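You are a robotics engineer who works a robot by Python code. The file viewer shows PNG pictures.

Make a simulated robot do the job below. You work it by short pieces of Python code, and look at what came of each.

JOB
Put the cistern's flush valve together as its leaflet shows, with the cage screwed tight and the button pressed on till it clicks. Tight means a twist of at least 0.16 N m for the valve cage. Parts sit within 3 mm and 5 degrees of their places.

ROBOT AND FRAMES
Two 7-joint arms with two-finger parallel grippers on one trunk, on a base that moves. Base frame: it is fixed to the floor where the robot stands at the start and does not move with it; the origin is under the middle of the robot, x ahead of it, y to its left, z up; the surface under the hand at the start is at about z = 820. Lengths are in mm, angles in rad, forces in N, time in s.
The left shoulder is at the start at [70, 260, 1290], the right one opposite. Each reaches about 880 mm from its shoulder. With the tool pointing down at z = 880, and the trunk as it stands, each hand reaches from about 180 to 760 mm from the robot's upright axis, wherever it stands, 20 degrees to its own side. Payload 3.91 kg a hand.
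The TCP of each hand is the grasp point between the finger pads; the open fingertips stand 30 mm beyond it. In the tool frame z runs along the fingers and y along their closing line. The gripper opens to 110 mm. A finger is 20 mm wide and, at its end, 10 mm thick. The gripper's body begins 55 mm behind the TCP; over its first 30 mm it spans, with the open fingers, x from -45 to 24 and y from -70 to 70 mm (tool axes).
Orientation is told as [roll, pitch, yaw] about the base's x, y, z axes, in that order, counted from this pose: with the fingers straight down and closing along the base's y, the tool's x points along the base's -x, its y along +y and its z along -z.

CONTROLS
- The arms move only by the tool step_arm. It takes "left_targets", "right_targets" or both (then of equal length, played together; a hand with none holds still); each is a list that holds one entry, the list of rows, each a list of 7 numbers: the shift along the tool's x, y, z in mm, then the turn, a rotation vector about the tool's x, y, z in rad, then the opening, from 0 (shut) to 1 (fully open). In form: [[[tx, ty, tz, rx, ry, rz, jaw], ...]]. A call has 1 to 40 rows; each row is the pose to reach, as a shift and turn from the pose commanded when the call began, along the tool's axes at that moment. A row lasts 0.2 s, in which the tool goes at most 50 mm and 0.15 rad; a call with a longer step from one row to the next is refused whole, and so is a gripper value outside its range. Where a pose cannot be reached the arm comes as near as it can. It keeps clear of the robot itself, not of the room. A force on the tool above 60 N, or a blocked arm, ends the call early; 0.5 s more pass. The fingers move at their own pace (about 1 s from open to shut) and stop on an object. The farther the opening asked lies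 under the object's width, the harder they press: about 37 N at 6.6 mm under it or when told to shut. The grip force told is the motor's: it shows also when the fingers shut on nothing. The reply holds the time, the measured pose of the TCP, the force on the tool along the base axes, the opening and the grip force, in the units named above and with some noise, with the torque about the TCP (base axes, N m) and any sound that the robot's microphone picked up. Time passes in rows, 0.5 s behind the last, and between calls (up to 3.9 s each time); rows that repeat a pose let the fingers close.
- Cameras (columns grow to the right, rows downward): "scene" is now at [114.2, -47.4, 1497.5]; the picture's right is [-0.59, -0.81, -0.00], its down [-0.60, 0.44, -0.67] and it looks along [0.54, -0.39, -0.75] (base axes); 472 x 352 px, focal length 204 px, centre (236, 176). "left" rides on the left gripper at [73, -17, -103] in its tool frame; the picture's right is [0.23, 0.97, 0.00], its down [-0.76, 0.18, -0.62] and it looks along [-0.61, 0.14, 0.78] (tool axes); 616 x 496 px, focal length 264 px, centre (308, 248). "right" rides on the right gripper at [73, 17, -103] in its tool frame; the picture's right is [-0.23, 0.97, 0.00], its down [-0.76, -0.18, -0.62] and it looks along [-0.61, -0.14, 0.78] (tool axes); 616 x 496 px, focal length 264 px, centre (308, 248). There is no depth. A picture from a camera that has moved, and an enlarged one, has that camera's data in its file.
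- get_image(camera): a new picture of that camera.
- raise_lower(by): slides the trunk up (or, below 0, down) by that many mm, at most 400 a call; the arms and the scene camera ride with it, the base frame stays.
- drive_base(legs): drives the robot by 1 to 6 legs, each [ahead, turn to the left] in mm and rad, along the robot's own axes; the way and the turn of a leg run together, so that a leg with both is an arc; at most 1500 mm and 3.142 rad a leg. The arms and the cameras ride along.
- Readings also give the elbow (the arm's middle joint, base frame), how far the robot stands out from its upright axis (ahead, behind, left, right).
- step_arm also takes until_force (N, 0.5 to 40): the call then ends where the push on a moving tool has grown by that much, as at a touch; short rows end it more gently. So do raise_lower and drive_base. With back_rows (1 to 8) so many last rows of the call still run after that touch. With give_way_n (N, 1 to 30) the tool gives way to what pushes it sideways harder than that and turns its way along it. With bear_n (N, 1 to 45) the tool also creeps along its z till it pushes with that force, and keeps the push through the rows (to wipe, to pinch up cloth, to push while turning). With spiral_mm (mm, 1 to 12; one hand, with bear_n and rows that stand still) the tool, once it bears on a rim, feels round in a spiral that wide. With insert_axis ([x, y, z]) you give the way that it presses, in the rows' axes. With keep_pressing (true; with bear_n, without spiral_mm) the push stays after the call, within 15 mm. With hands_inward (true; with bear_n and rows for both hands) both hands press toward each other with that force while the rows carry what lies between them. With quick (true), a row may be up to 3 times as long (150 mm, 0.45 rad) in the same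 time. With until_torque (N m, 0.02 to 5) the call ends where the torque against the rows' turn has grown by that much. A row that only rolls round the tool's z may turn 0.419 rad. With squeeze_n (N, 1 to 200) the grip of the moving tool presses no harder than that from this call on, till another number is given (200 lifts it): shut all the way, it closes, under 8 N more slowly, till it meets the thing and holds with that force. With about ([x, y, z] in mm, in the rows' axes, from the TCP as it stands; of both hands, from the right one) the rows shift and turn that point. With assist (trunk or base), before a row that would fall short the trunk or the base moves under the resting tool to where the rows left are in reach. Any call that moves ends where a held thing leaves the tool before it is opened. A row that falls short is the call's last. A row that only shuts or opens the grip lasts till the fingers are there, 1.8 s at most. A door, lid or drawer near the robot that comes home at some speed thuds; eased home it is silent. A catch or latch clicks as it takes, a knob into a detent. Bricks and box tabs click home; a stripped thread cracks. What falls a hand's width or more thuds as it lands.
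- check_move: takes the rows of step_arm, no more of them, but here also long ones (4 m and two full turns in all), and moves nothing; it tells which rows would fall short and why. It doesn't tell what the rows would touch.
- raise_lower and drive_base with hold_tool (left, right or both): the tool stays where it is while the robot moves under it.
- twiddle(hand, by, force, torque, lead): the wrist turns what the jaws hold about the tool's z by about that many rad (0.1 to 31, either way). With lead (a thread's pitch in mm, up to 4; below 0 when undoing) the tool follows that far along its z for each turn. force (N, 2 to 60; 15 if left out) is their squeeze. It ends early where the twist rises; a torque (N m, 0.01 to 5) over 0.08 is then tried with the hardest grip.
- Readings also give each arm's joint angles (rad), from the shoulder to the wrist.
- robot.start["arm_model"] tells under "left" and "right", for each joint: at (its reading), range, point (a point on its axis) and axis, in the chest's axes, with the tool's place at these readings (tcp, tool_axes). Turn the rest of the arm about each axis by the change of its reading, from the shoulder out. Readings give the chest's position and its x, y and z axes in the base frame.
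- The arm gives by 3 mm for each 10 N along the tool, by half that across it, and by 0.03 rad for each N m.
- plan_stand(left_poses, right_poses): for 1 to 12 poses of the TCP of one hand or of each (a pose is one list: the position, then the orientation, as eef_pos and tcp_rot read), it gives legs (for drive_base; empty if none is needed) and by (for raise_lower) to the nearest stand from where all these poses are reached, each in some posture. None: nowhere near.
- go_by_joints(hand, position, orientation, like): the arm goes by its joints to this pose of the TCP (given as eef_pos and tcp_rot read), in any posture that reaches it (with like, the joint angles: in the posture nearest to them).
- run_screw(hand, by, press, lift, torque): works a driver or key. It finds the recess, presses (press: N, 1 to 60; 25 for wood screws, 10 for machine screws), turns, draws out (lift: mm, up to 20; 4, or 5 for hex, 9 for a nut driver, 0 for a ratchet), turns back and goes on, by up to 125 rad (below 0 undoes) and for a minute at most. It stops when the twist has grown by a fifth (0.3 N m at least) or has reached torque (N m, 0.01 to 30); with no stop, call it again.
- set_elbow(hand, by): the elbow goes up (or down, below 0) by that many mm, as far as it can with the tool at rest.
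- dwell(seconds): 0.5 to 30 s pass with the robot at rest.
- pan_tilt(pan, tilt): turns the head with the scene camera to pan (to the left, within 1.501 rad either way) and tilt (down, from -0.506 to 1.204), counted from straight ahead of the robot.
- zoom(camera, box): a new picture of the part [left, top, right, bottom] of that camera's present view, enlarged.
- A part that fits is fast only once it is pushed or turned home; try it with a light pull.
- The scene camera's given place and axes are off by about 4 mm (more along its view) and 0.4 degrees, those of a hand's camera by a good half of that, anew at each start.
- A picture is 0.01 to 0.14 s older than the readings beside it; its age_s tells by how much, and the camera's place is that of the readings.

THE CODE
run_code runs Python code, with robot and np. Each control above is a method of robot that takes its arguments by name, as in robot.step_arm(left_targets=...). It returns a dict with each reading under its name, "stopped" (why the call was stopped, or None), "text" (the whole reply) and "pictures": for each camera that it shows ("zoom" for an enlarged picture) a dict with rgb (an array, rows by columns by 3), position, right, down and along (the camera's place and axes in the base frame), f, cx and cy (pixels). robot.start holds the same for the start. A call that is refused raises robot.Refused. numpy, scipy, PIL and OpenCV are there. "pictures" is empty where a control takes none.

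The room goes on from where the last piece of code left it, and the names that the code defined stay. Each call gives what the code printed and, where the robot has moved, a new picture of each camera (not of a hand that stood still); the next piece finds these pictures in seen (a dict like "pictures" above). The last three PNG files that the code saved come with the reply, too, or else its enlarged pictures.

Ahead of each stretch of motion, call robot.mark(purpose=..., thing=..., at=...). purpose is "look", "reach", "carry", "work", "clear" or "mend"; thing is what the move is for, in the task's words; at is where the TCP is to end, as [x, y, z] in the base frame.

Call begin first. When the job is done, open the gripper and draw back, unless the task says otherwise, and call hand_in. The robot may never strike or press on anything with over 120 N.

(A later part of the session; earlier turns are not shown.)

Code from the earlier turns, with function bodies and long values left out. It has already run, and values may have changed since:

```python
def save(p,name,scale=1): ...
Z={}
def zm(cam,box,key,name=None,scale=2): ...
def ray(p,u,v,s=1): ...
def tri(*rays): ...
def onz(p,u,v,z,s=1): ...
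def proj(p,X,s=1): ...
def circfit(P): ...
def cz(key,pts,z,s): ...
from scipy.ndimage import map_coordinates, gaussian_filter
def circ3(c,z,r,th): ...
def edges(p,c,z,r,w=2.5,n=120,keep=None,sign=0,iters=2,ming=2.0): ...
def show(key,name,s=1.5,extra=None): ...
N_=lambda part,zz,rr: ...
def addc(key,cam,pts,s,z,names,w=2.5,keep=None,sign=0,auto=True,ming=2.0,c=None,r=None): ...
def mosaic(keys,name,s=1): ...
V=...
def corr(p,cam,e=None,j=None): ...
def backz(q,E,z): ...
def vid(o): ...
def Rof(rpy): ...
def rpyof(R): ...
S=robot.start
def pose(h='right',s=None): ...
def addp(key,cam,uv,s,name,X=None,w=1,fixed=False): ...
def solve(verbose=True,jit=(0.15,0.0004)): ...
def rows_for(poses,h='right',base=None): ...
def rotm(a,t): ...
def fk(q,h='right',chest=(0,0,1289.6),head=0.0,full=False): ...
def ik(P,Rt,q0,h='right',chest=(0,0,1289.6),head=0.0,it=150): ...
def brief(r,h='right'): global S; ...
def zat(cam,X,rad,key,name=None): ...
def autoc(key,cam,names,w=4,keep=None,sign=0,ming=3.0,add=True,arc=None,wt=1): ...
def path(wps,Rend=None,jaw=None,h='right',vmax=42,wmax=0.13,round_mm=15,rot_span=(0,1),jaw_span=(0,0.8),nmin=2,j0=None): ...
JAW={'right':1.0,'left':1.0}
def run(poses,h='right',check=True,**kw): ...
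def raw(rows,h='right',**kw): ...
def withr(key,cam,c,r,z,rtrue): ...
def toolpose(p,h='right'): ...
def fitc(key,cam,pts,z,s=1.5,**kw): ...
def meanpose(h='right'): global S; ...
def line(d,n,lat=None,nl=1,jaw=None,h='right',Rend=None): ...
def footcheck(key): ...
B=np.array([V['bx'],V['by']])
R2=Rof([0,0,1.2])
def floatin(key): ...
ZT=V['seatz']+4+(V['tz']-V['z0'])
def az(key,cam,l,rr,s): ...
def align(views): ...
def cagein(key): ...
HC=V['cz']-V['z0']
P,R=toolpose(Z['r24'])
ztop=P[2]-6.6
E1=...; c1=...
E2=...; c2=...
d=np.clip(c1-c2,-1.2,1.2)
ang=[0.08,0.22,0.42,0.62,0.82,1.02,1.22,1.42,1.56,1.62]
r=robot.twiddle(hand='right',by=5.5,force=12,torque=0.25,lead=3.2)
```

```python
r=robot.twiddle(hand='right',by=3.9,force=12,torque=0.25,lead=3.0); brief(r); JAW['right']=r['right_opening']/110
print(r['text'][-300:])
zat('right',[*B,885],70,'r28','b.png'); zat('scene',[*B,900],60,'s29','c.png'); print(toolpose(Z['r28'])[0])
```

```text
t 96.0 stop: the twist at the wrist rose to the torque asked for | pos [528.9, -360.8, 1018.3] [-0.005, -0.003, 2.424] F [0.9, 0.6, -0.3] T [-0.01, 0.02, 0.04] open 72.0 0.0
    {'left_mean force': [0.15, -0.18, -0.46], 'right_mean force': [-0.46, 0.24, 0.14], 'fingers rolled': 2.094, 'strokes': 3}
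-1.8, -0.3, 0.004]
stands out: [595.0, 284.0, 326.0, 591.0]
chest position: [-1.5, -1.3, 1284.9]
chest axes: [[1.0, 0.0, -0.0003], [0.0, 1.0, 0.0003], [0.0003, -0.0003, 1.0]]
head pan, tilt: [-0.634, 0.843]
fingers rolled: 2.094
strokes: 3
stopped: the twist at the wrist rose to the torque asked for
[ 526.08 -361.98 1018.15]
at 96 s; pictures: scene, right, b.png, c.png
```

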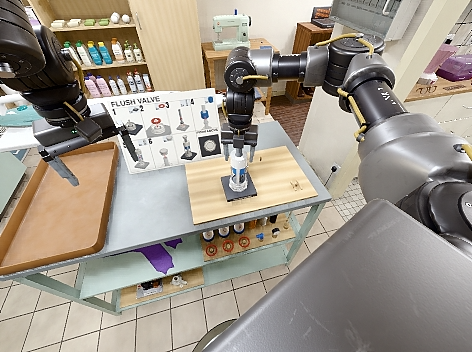

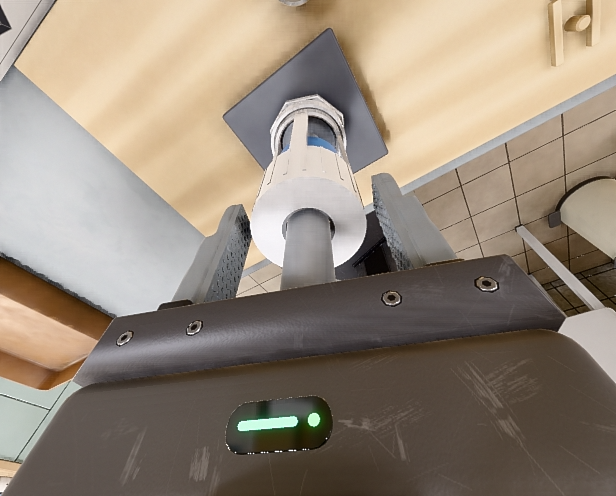

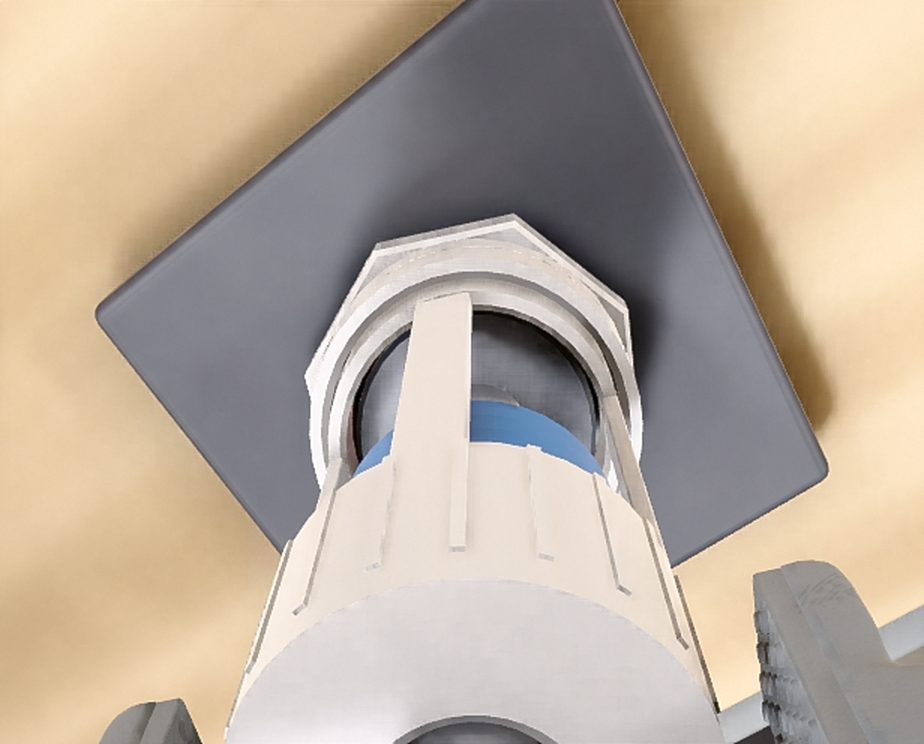

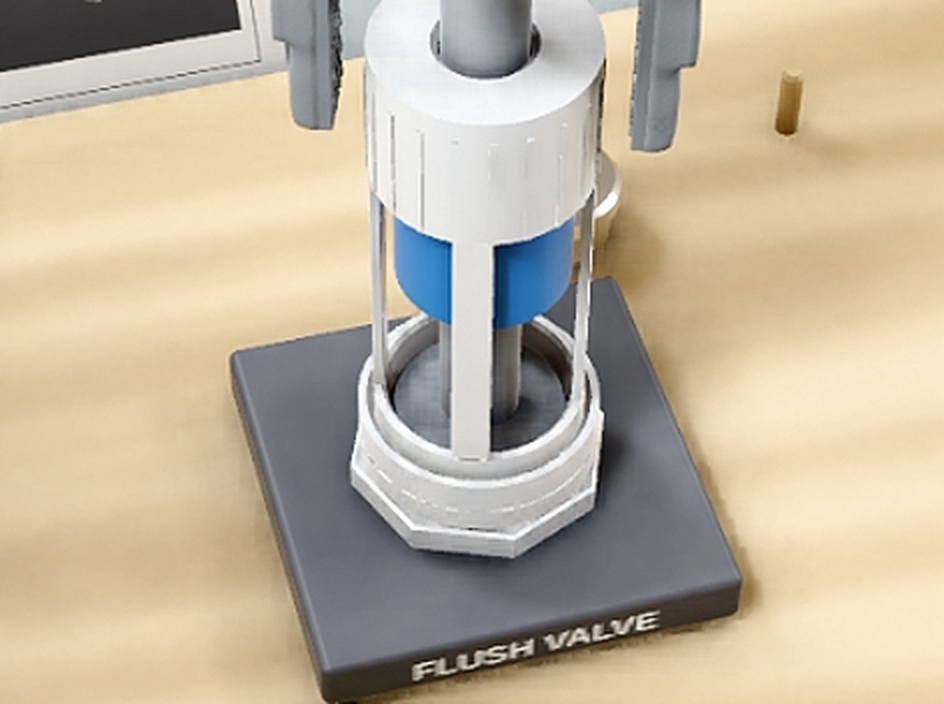

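```python
fitc('s29','scene',[(364,55),(606,55),(485,125),(400,104),(570,106)],1012,s=2,w=2,ming=5)
fitc('s29','scene',[(358,400),(602,400),(480,496),(395,466),(565,468)],V['rimz'],s=2,w=2,sign=-1,ming=5)
meanpose(); P,R=pose(); U=np.array([V['ux'],V['uy']]); R3=Rof([0,0,2.29]); print(U,V['uz'],S['right_joint angles'])
robot.mark(purpose='reach',thing='button',at=[*map(float,U),868])
r=run(path([P+[0,0,36],[*(B+0.55*(U-B)),1058],[*U,1030],[*U,905]],R3,66/110,vmax=34,round_mm=10,rot_span=(0.1,0.5),jaw_span=(0.3,0.31)))
zat('right',[*U,V['uz']],42,'r29'); c,rr=autoc('r29','right',N_('u','uz','ur'),w=6,add=False); show('r29','a.png',extra=proj(corr(Z['r29'],'right'),circ3(c,V['uz'],rr,np.linspace(0,6.28,60))))
P,R=toolpose(Z['r29']); print(R.T@(withr('r29','right',c,rr,V['uz'],V['ur'])-P))
zat('scene',[*B,980],150,'s30','c.png')
```

```text
hand [ 528.37 -361.65] 29.73 0.36 auto 65 [ 528.31 -361.62] 29.18 0.09
 hand [ 526.12 -360.29] 33.61 0.3 auto 87 [ 528.07 -361.34] 33.48 0.1
[ 604.85 -447.9 ] 853.0653663335979 [1.686, 0.815, -1.768, 1.689, -1.443, 0.068, 0.017]
t 98.6 stop: None | pos [605.8, -449.0, 904.0] [0.002, 0.001, 2.289] F [0.2, -0.2, 0.6] T [-0.01, 0.02, 0.01] open 66.2 0.1
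    {"right joints allow a turn about the tool's z of": [3.491, -2.967]}
r29 uz 58 c [ 604.45 -447.99] r 18.97 sd 0.16 model [ 604.85 -447.9   853.07   18.92]
[ 1.92  0.21 50.23]
at 99 s; pictures: scene, right, a.png, c.png
```

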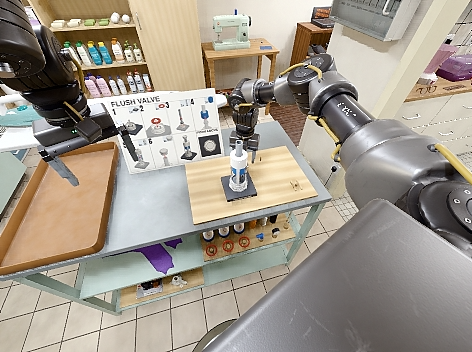

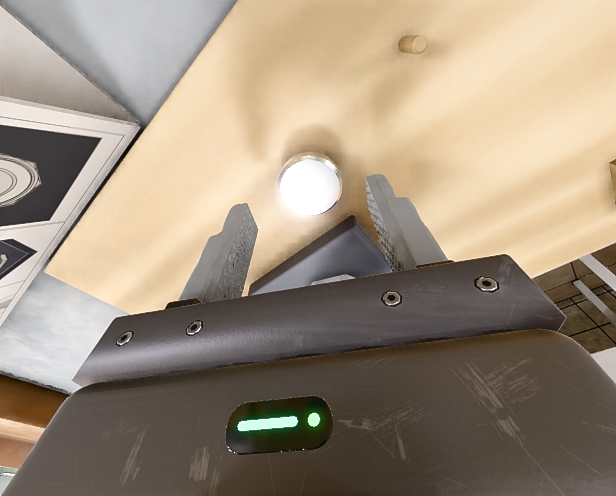

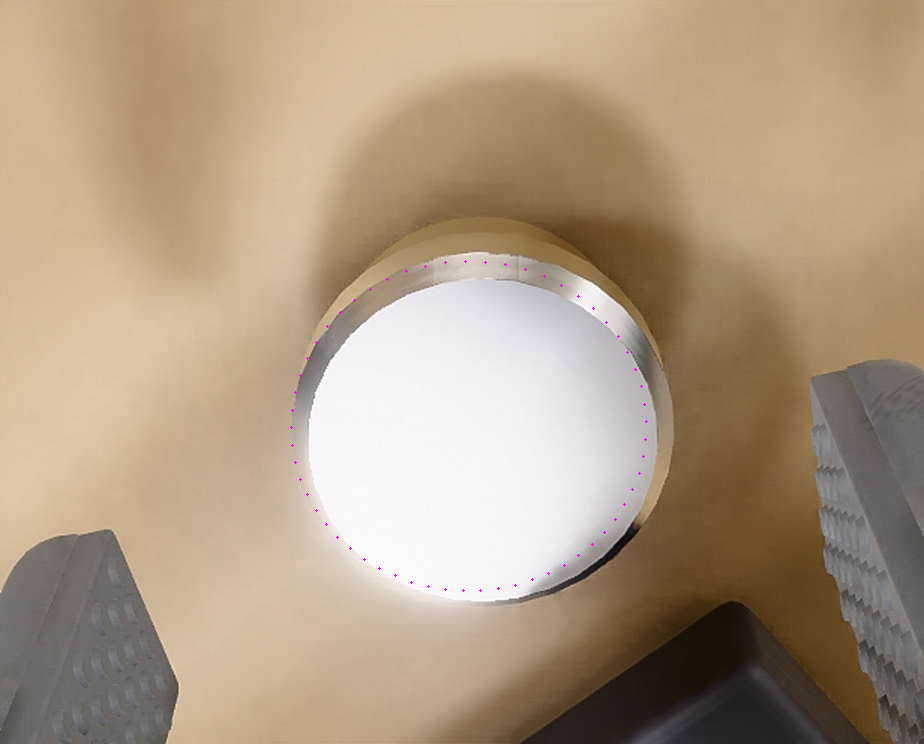

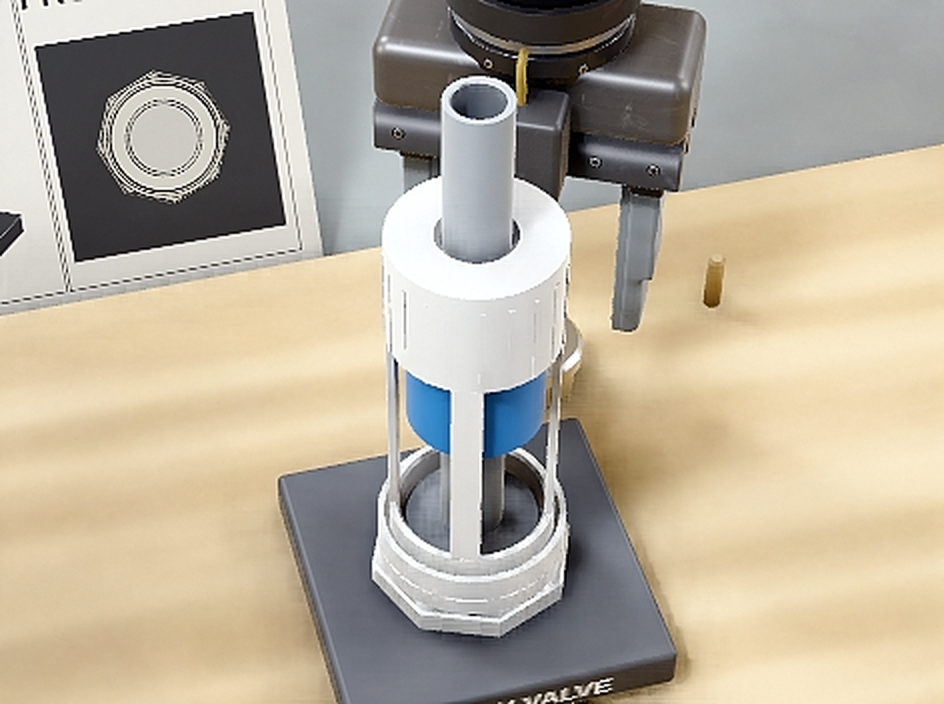

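```python
E,c,rr=fitc('r29','right',[(309,435),(360,324),(485,278),(600,322),(657,440),(485,601),(610,552)],V['uz'],w=2,ming=8,sign=-1)
P,R=toolpose(Z['r29']); ut=R.T@(withr('r29','right',c,rr,V['uz'],V['ur'])-P); print(ut,R.T@(np.array([*c,V['uz']])-P))
fitc('s30','scene',[(450,101),(479,82),(508,101),(479,119)],ZT,s=2,w=1.5,sign=1,ming=10)
meanpose(); P,R=pose(); print(P)
r=run(path([P+R@np.array([ut[0],ut[1],ut[2]-15.5])],R,66/110,vmax=14))
zat('right',[*U,V['uz']],36,'r30','a.png')
```

```text
hand [ 602.41 -447.27] 18.8 0.12 auto 105 [ 602.4  -447.27] 18.77 0.04
[-0.75  1.11 51.86] [-0.16  1.24 50.63]
 hand [ 528.32 -361.54] 8.5 0.0 auto 114 [ 527.86 -361.24] 8.34 0.1
[ 604.63 -447.7   903.85]
t 99.8 stop: None | pos [604.8, -447.7, 866.5] [0.002, 0.001, 2.289] F [0.9, -0.5, 0.1] T [0.0, 0.0, 0.0] open 66.2 0.1
    {"right joints allow a turn about the tool's z of": [3.665, -2.967]}
at 100 s; pictures: scene, right, a.png
```

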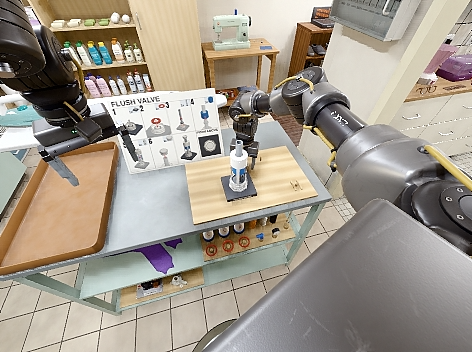

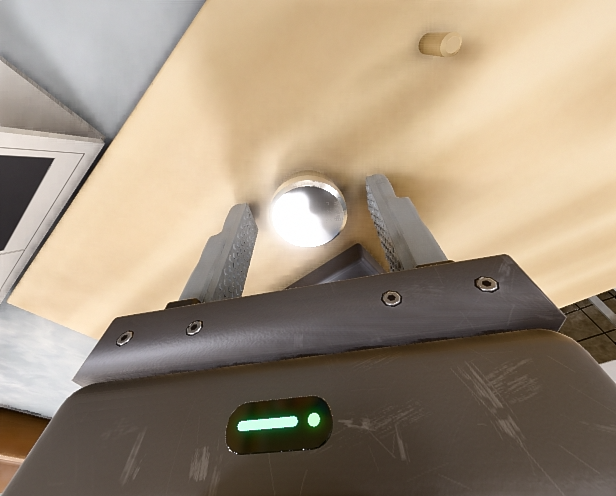

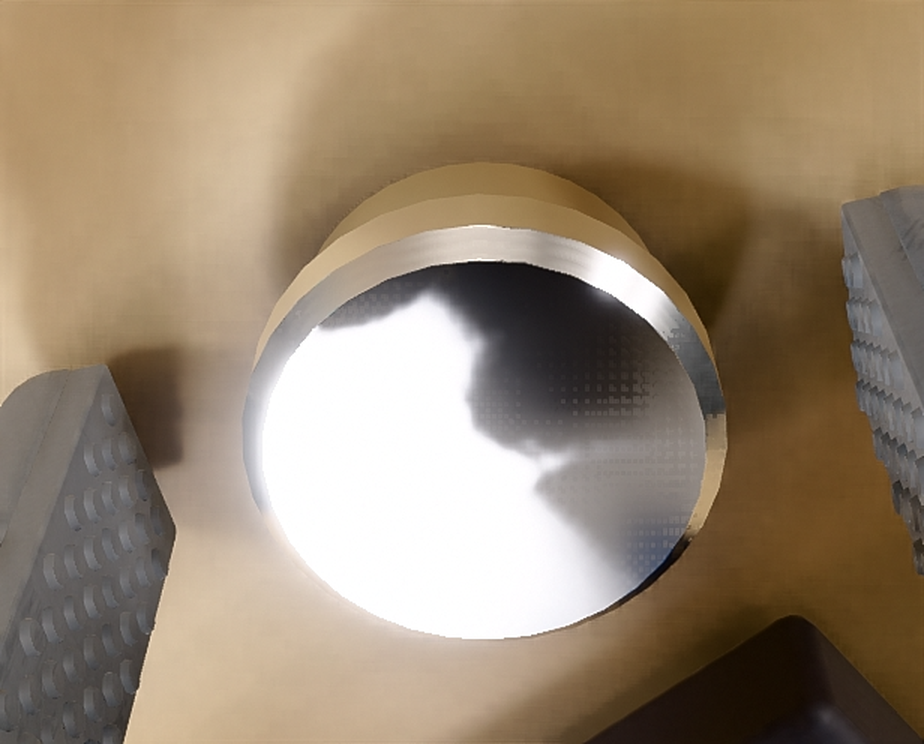

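```python
E,c,rr=fitc('r30','right',[(262,450),(330,320),(485,261),(630,312),(706,450),(485,639),(640,582)],V['uz'],w=2,ming=8)
P,R=toolpose(Z['r30']); ut=R.T@(withr('r30','right',c,rr,V['uz'],V['ur'])-P); print(ut,R.T@(np.array([*c,V['uz']])-P))
r=raw([[0,0,0,0,0,0,0]],squeeze_n=200)
assert 37<r['right_opening']<44
meanpose(); P,R=pose(); z_u_pick=P[2]; zup=P[2]+(ZT-V['z0'])+16; print(z_u_pick)
robot.mark(purpose='carry',thing='button',at=[*map(float,B),float(zup-26)])
r=run(path([[P[0],P[1],1040],[*(B+0.6*(U-B)),zup+4],[*B,zup]],R2,0,vmax=36,round_mm=12,rot_span=(0.4,1.0),wmax=0.145))
zat('right',[*B,1065],48,'r31','a.png'); zat('scene',[*B,1070],45,'s31','b.png'); print(toolpose(Z['r31'])[0])
```

```text
hand [ 602.17 -446.07] 18.89 0.14 auto 119 [ 602.19 -446.14] 19.0 0.05
[ 0.15  0.03 15.71] [-0.16 -0.04 16.22]
t 100.9 stop: None | pos [603.9, -448.1, 868.4] [0.002, 0.001, 2.29] F [0.1, 0.1, 0.2] T [0.0, -0.02, -0.03] open 40.1 36.7
    {'left_mean force': [-0.22, 0.06, 0.02], 'right_mean force': [0.14, 0.02, 0.31], "right joints allow a turn about the tool's z of": [3.665, -2.967]}
868.3594080303172
t 104.3 stop: None | pos [527.0, -361.6, 1118.6] [-0.004, -0.003, 1.199] F [0.8, -0.3, 0.2] T [-0.01, 0.0, 0.01] open 40.1 37.1
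    {"right joints allow a turn about the tool's z of": [1.745, -4.363]}
[ 527.52 -361.61 1118.78]
at 104 s; pictures: scene, right, a.png, b.png
```

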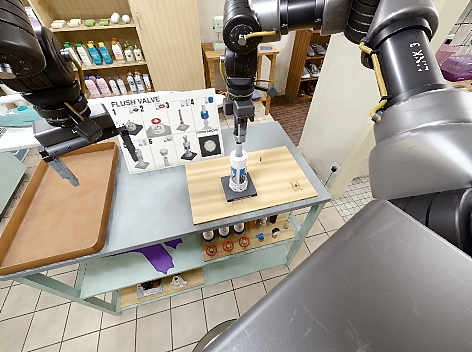

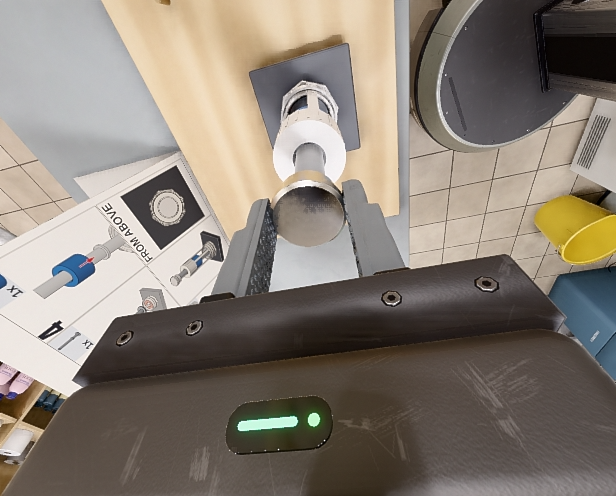

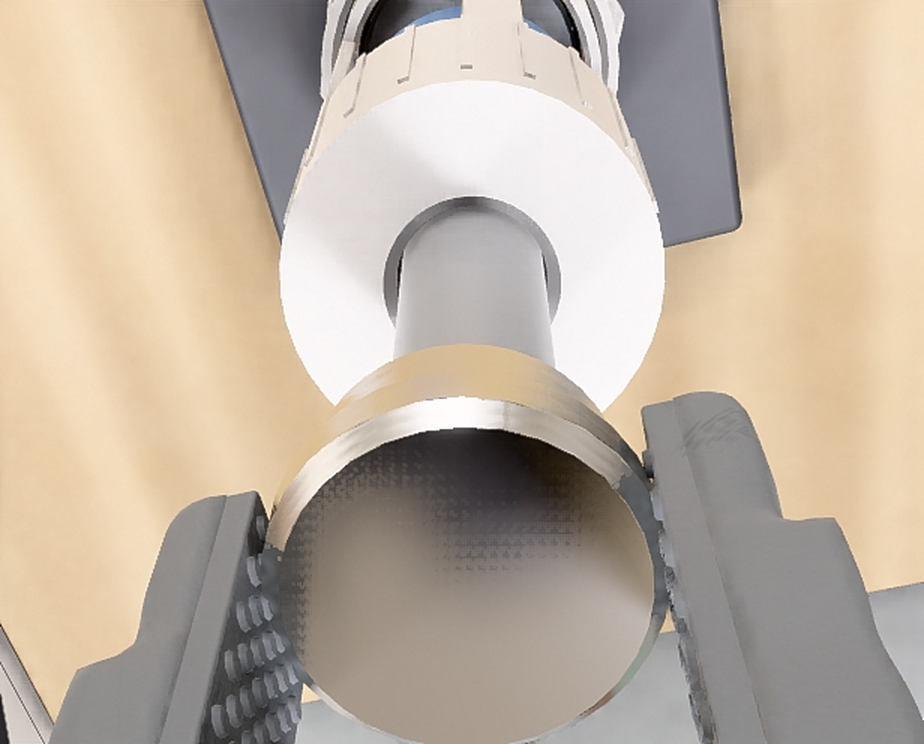

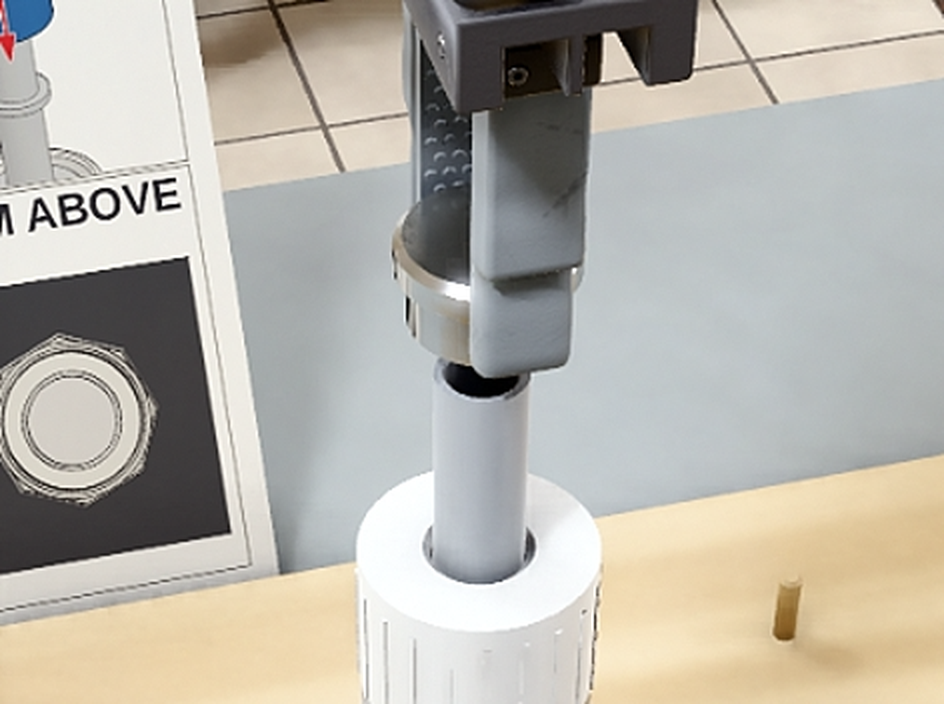

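```python
P,R=toolpose(Z['r31'])
E1,c1,r1=fitc('r31','right',[(279,270),(330,133),(470,80),(610,135),(665,265),(603,411),(335,404)],1012,w=2,sign=-1,ming=10)
E2,c2,r2=fitc('r31','right',[(279,590),(330,478),(465,427),(590,470),(655,585),(600,703),(360,721)],P[2]-15.7,w=2,ming=8)
print('cage-button',c1-c2)
d=align([('r31','right',1.5,((279,590),(655,590)),((394,352),(553,352))),('s31','scene',2,((391,255),(583,262)),((433,385),(529,385)))]); print(d)
d=(d+(c1-c2))/2; assert np.linalg.norm(d)<2.5
r=run(line([0,0,-34],17,lat=d,nl=2),until_force=5); print(r['text'][-400:])
zat('right',[*B,1065],48,'r32','a.png'); zat('scene',[*B,1070],45,'s32','b.png'); print(toolpose(Z['r32'])[0])
```

```text
hand [ 527.41 -360.11] 29.31 0.27 auto 72 [ 527.52 -359.76] 29.25 0.04
 hand [ 527.34 -361.61] 18.9 0.1 auto 91 [ 527.24 -361.76] 18.82 0.04
cage-button [0.28 2.  ]
r31 off 0.93 radii 18.78 10.8
s31 off 0.85 radii 20.86 10.87
[-0.25  1.27]
t 107.9 stop: stopped in row 15 (right hand): the force on the tool changed by as much as was asked; the commanded pose now lies on the row's line, as far along as the tool got | pos [528.8, -360.1, 1092.8] [-0.002, -0.003, 1.2] F [0.0, 0.0, 0.7] T [0.01, 0.09, -0.03] open 40.1 37.1
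    {"right joints allow a turn about the tool's z of": [1.745, -4.363], 'stopped in row 15 (right hand)': "the force on the tool changed by as much as was asked; the commanded pose now lies on the row's line, as far along as the tool got"}
0, 144.0]
robot x, y, heading: [-1.8, -0.3, 0.004]
stands out: [589.0, 284.0, 326.0, 582.0]
chest position: [-0.6, 0.2, 1285.0]
chest axes: [[1.0, 0.0, -0.0001], [0.0, 1.0, 0.0002], [0.0001, -0.0002, 1.0]]
head pan, tilt: [-0.634, 0.843]
stopped in row 15 (right hand): the force on the tool changed by as much as was asked; the commanded pose now lies on the row's line, as far along as the tool got
[ 527.8  -360.29 1093.43]
at 108 s; pictures: scene, right, a.png, b.png
```

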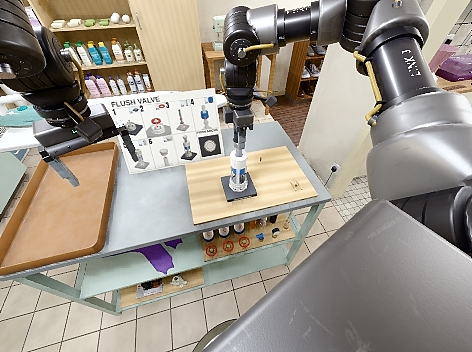

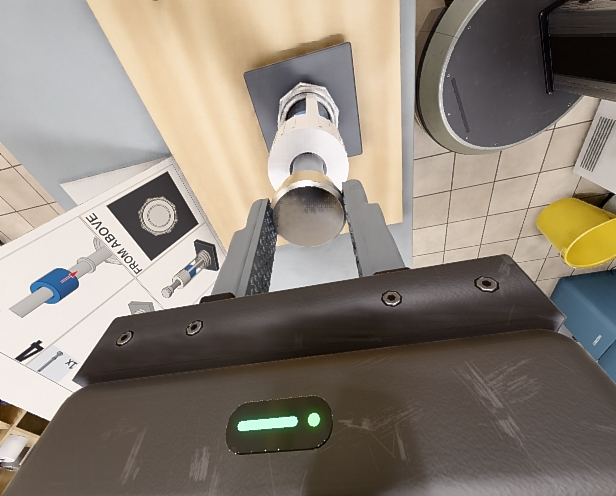

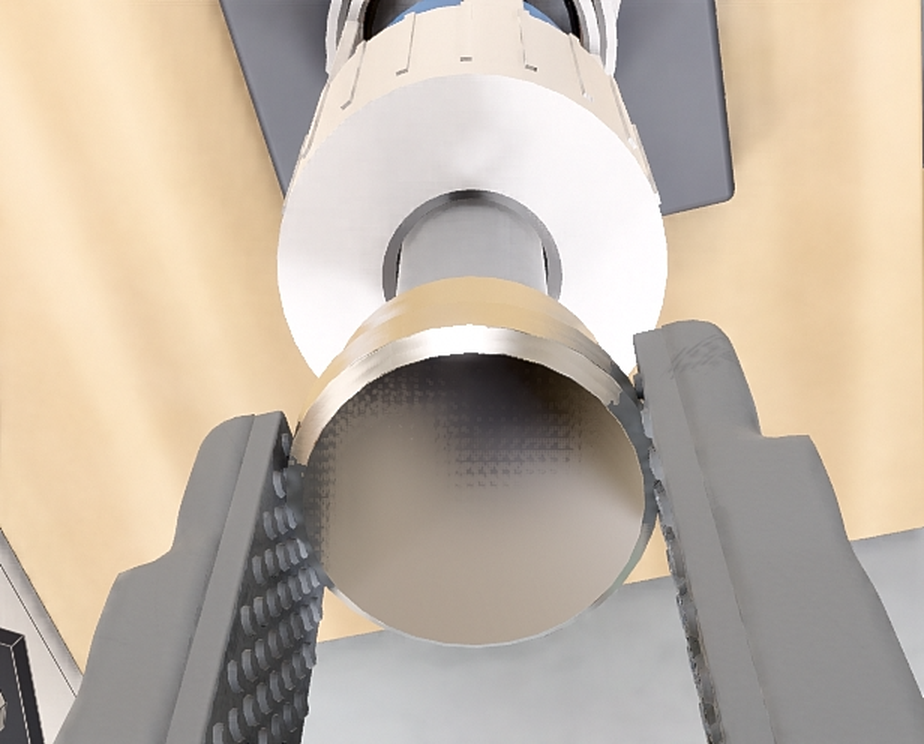

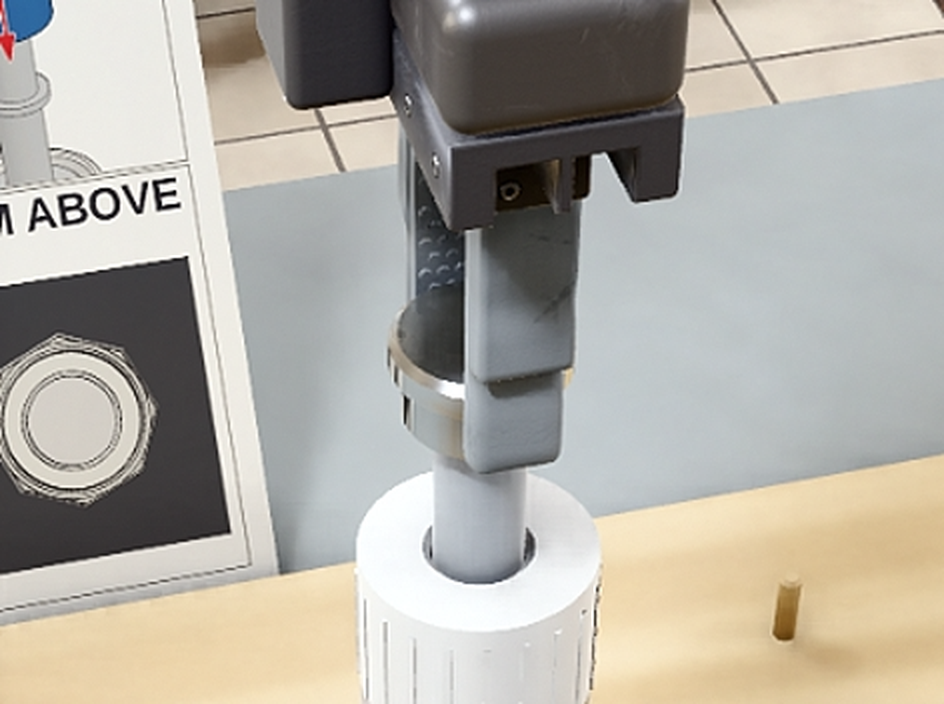

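```python
robot.mark(purpose='work',thing='button',at=[*map(float,B),1089])
r=raw([[0,0,1.3*(i+1),0,0,0,0] for i in range(10)],until_force=30); print(r['text'][-300:])
zat('right',[*B,1065],48,'r33','a.png'); zat('scene',[*B,1070],45,'s33','b.png'); print(toolpose(Z['r33'])[0])
```

```text
t 110.2 stop: None | pos [526.7, -361.3, 1090.9] [-0.003, 0.002, 1.198] F [-0.4, -3.6, 24.1] T [-0.16, 0.24, 0.03] open 40.1 37.1
    {"right joints allow a turn about the tool's z of": [1.745, -4.363], 'heard': 'snap'}
-4.363]
trunk travel left (down, up): [-796.0, 144.0]
robot x, y, heading: [-1.8, -0.3, 0.004]
stands out: [588.0, 284.0, 327.0, 579.0]
chest position: [-2.6, 1.2, 1285.1]
chest axes: [[1.0, -0.0001, 0.0022], [0.0001, 1.0, -0.0009], [-0.0022, 0.0009, 1.0]]
head pan, tilt: [-0.634, 0.843]
heard: snap
[ 525.84 -359.08 1091.25]
at 110 s; pictures: scene, a.png, b.png
```

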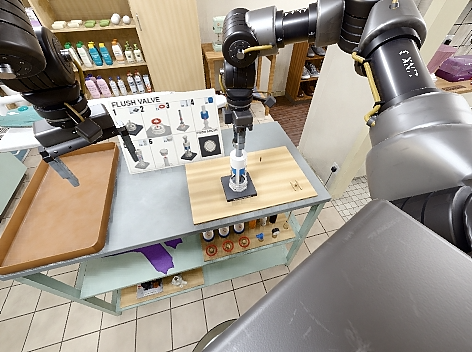

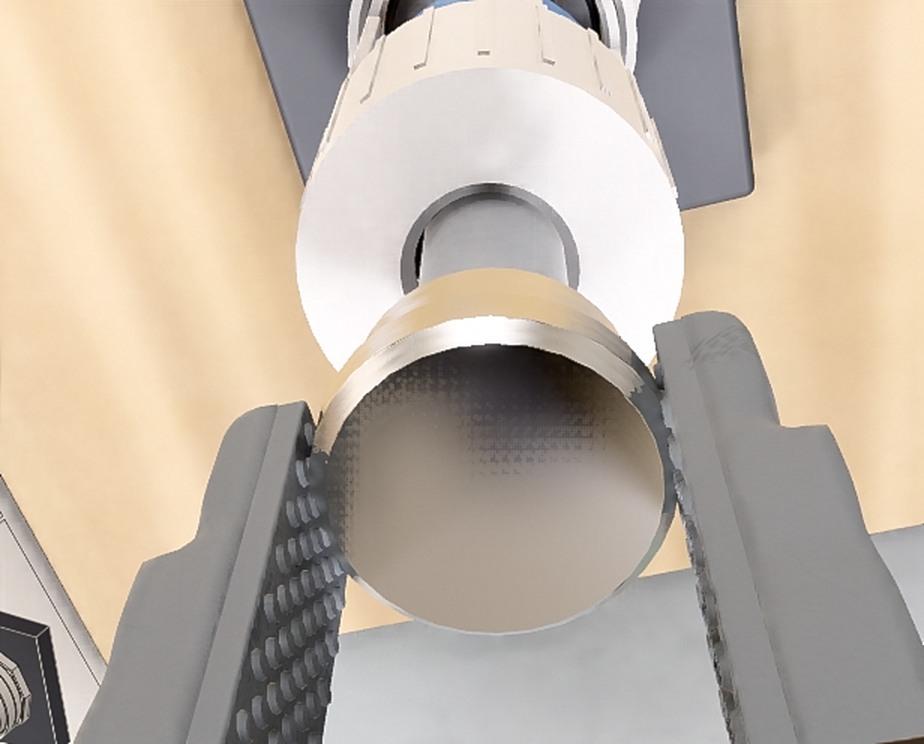

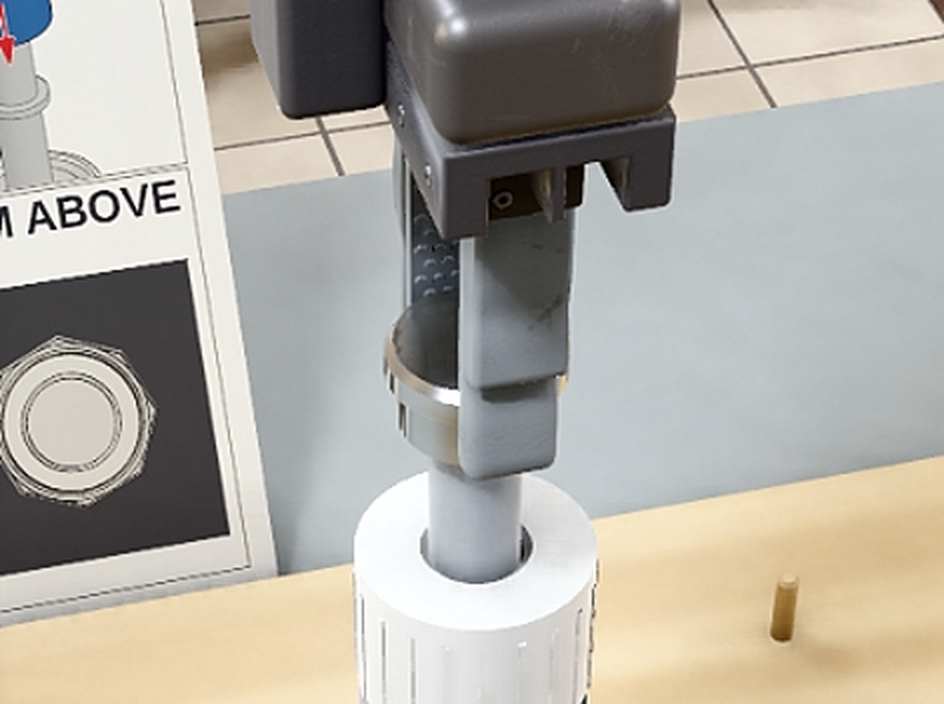

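```python
zat('scene',[*B,930],70,'s34')
robot.mark(purpose='work',thing='button',at=[*map(float,B),1094])
r=raw([[0,0,-z,0,0,0,0] for z in (4,8,11,13,14)]); print(r['text'][-120:])
zat('scene',[*B,930],70,'s35'); zat('scene',[*B,1070],45,'s36','b.png'); mosaic(['s34','s35'],'a.png')
for k in ('s29','s34','s35'):
    q=corr(Z[k],'scene'); img=np.asarray(Z[k]['rgb']).astype(float); dd=q['position'][:2]-B; a=np.arctan2(dd[1],dd[0])+0.35
    zs=np.arange(925,945,0.2); Uv=proj(q,np.c_[np.full(len(zs),B[0]+23.4*np.cos(a)),np.full(len(zs),B[1]+23.4*np.sin(a)),zs])
    bl=map_coordinates(img[...,2]-img[...,0],[Uv[:,1]-.5,Uv[:,0]-.5],order=1); print(k,'float bottom',zs[np.argmax(bl>(bl.min()+bl.max())/2)])
```

```text
t 111.5 stop: None | pos [528.8, -361.2, 1092.6] [0.0, -0.002, 1.2] F [0.6, 0.4, 0.1] T [0.0, 0.04, 0.0] open 40.1 37.1
    {"right joints allow a turn about the tool's z of": [1.571, -4.363]}
.1]
chest axes: [[1.0, 0.0002, -0.0002], [-0.0002, 1.0, 0.0002], [0.0002, -0.0002, 1.0]]
head pan, tilt: [-0.634, 0.843]
s29 float bottom 933.600000000002
s34 float bottom 933.4000000000019
s35 float bottom 935.6000000000024
at 111 s; pictures: scene, b.png, a.png
```

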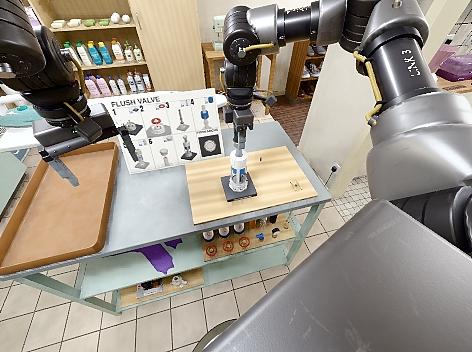

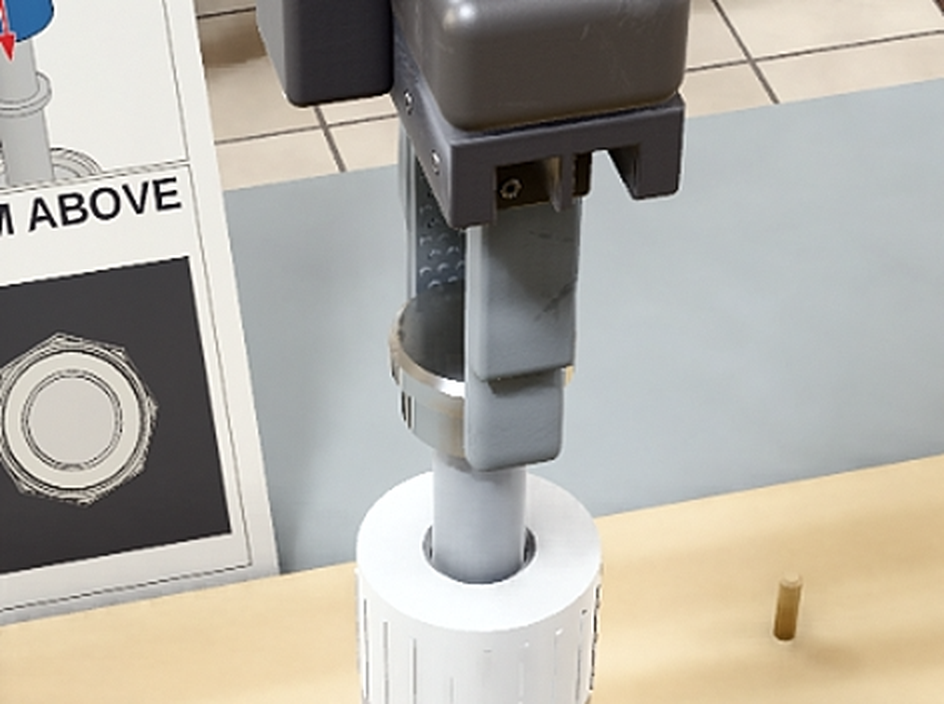

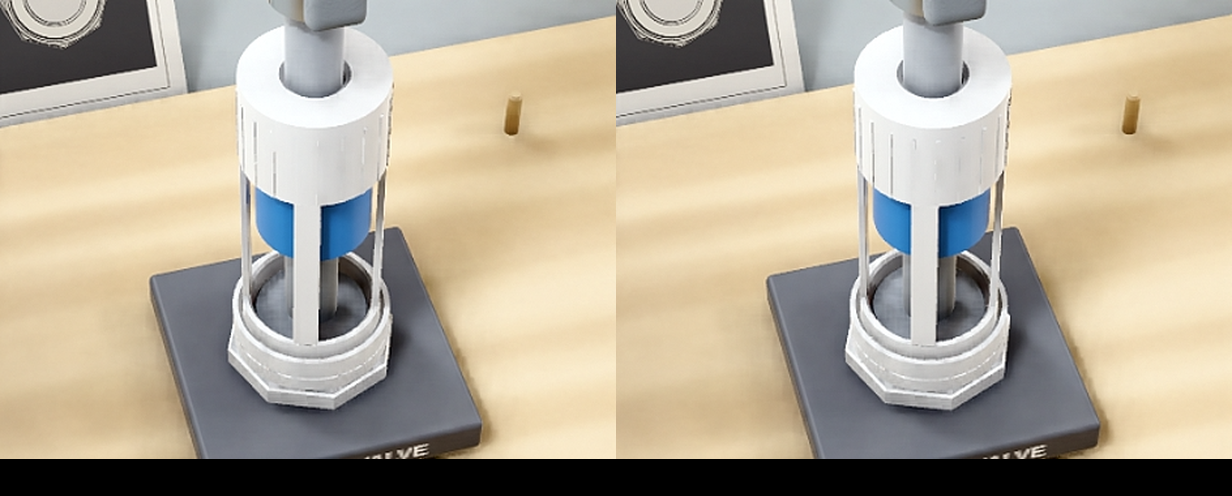

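```python
meanpose(); P,R=pose(); end=P+np.array([-50,-130,90])
robot.mark(purpose='clear',thing='button',at=[*map(float,end)])
r=raw([[0,0,2.7,0,0,0,0],[0,0,2.7,0,0,0,75/110]])
meanpose(); P,R=pose()
r=run(path([P+[0,0,45],end],R,1.0,vmax=34,round_mm=12))
zat('scene',[*B,990],175,'s37','a.png'); zat('scene',[*B,930],70,'s38','b.png'); zat('scene',[*B,1070],45,'s39','c.png')
for k in ('s38',):
    q=corr(Z[k],'scene'); img=np.asarray(Z[k]['rgb']).astype(float); dd=q['position'][:2]-B; a=np.arctan2(dd[1],dd[0])+0.35
    zs=np.arange(925,945,0.2); Uv=proj(q,np.c_[np.full(len(zs),B[0]+23.4*np.cos(a)),np.full(len(zs),B[1]+23.4*np.sin(a)),zs])
    bl=map_coordinates(img[...,2]-img[...,0],[Uv[:,1]-.5,Uv[:,0]-.5],order=1); print(k,'float bottom',zs[np.argmax(bl>(bl.min()+bl.max())/2)])
```

```text
t 112.3 stop: None | pos [528.2, -361.0, 1090.3] [0.0, -0.002, 1.2] F [-0.1, -0.2, 0.3] T [0.0, -0.03, 0.02] open 75.0 0.0
    {"right joints allow a turn about the tool's z of": [1.745, -4.363]}
t 114.5 stop: None | pos [476.9, -490.5, 1182.4] [-0.003, -0.007, 1.201] F [0.5, 0.6, 0.9] T [-0.01, -0.01, 0.05] open 110.1 0.0
    {"right joints allow a turn about the tool's z of": [1.92, -3.84]}
s38 float bottom 933.800000000002
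at 114 s; pictures: scene, right, a.png, b.png, c.png
```

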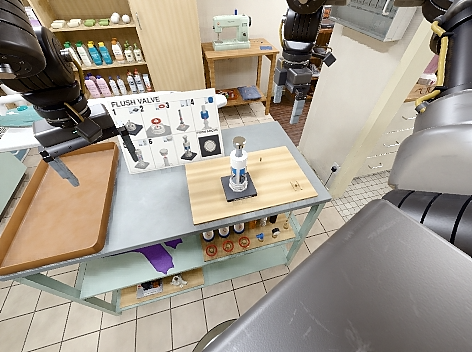

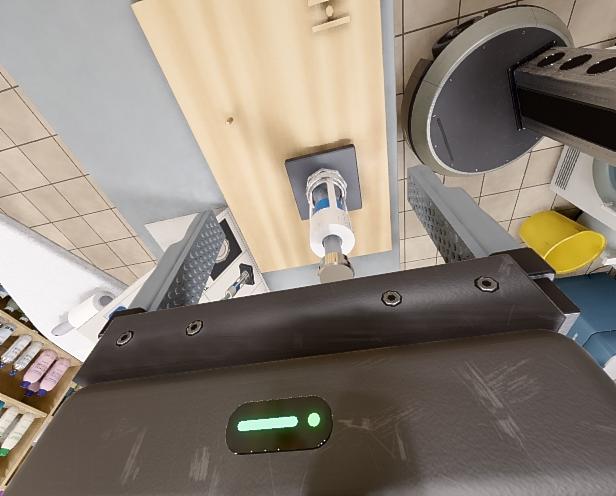

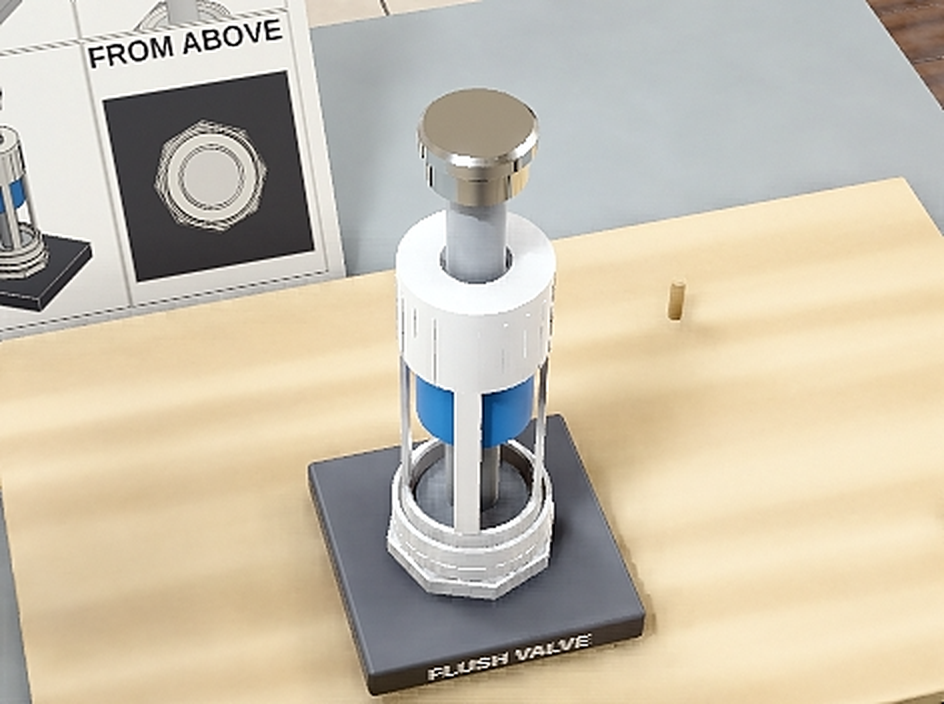

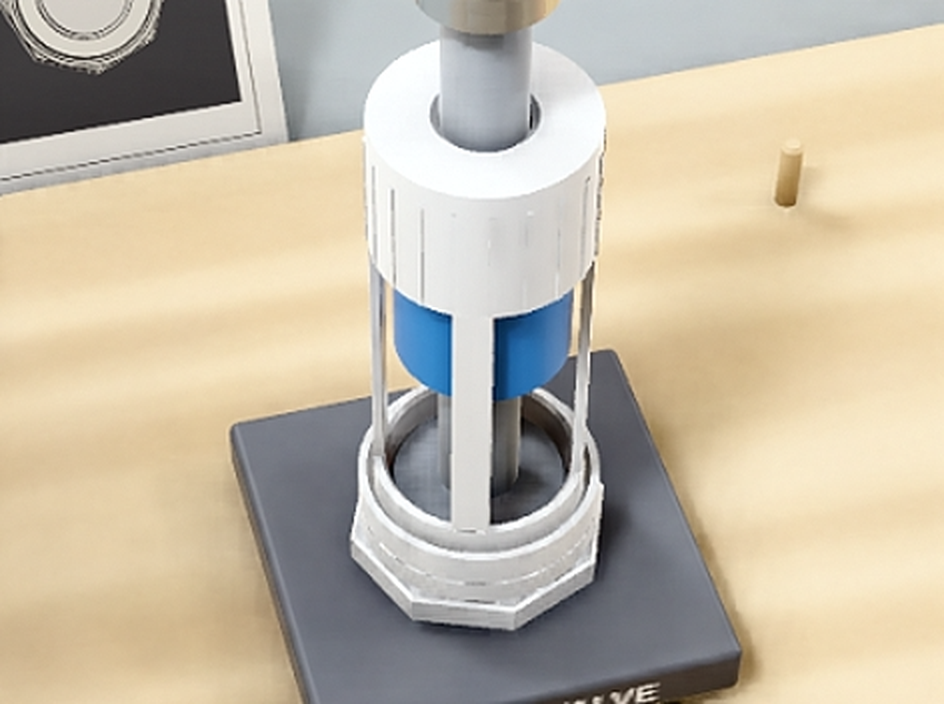

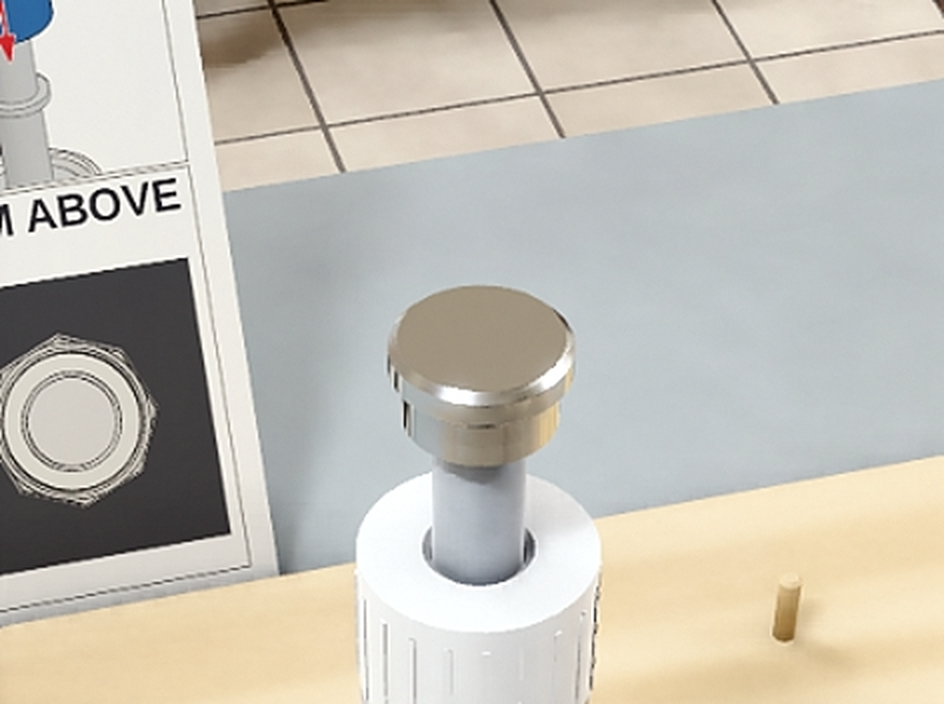

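Request:
hand_in()

```text
Handed in.
```

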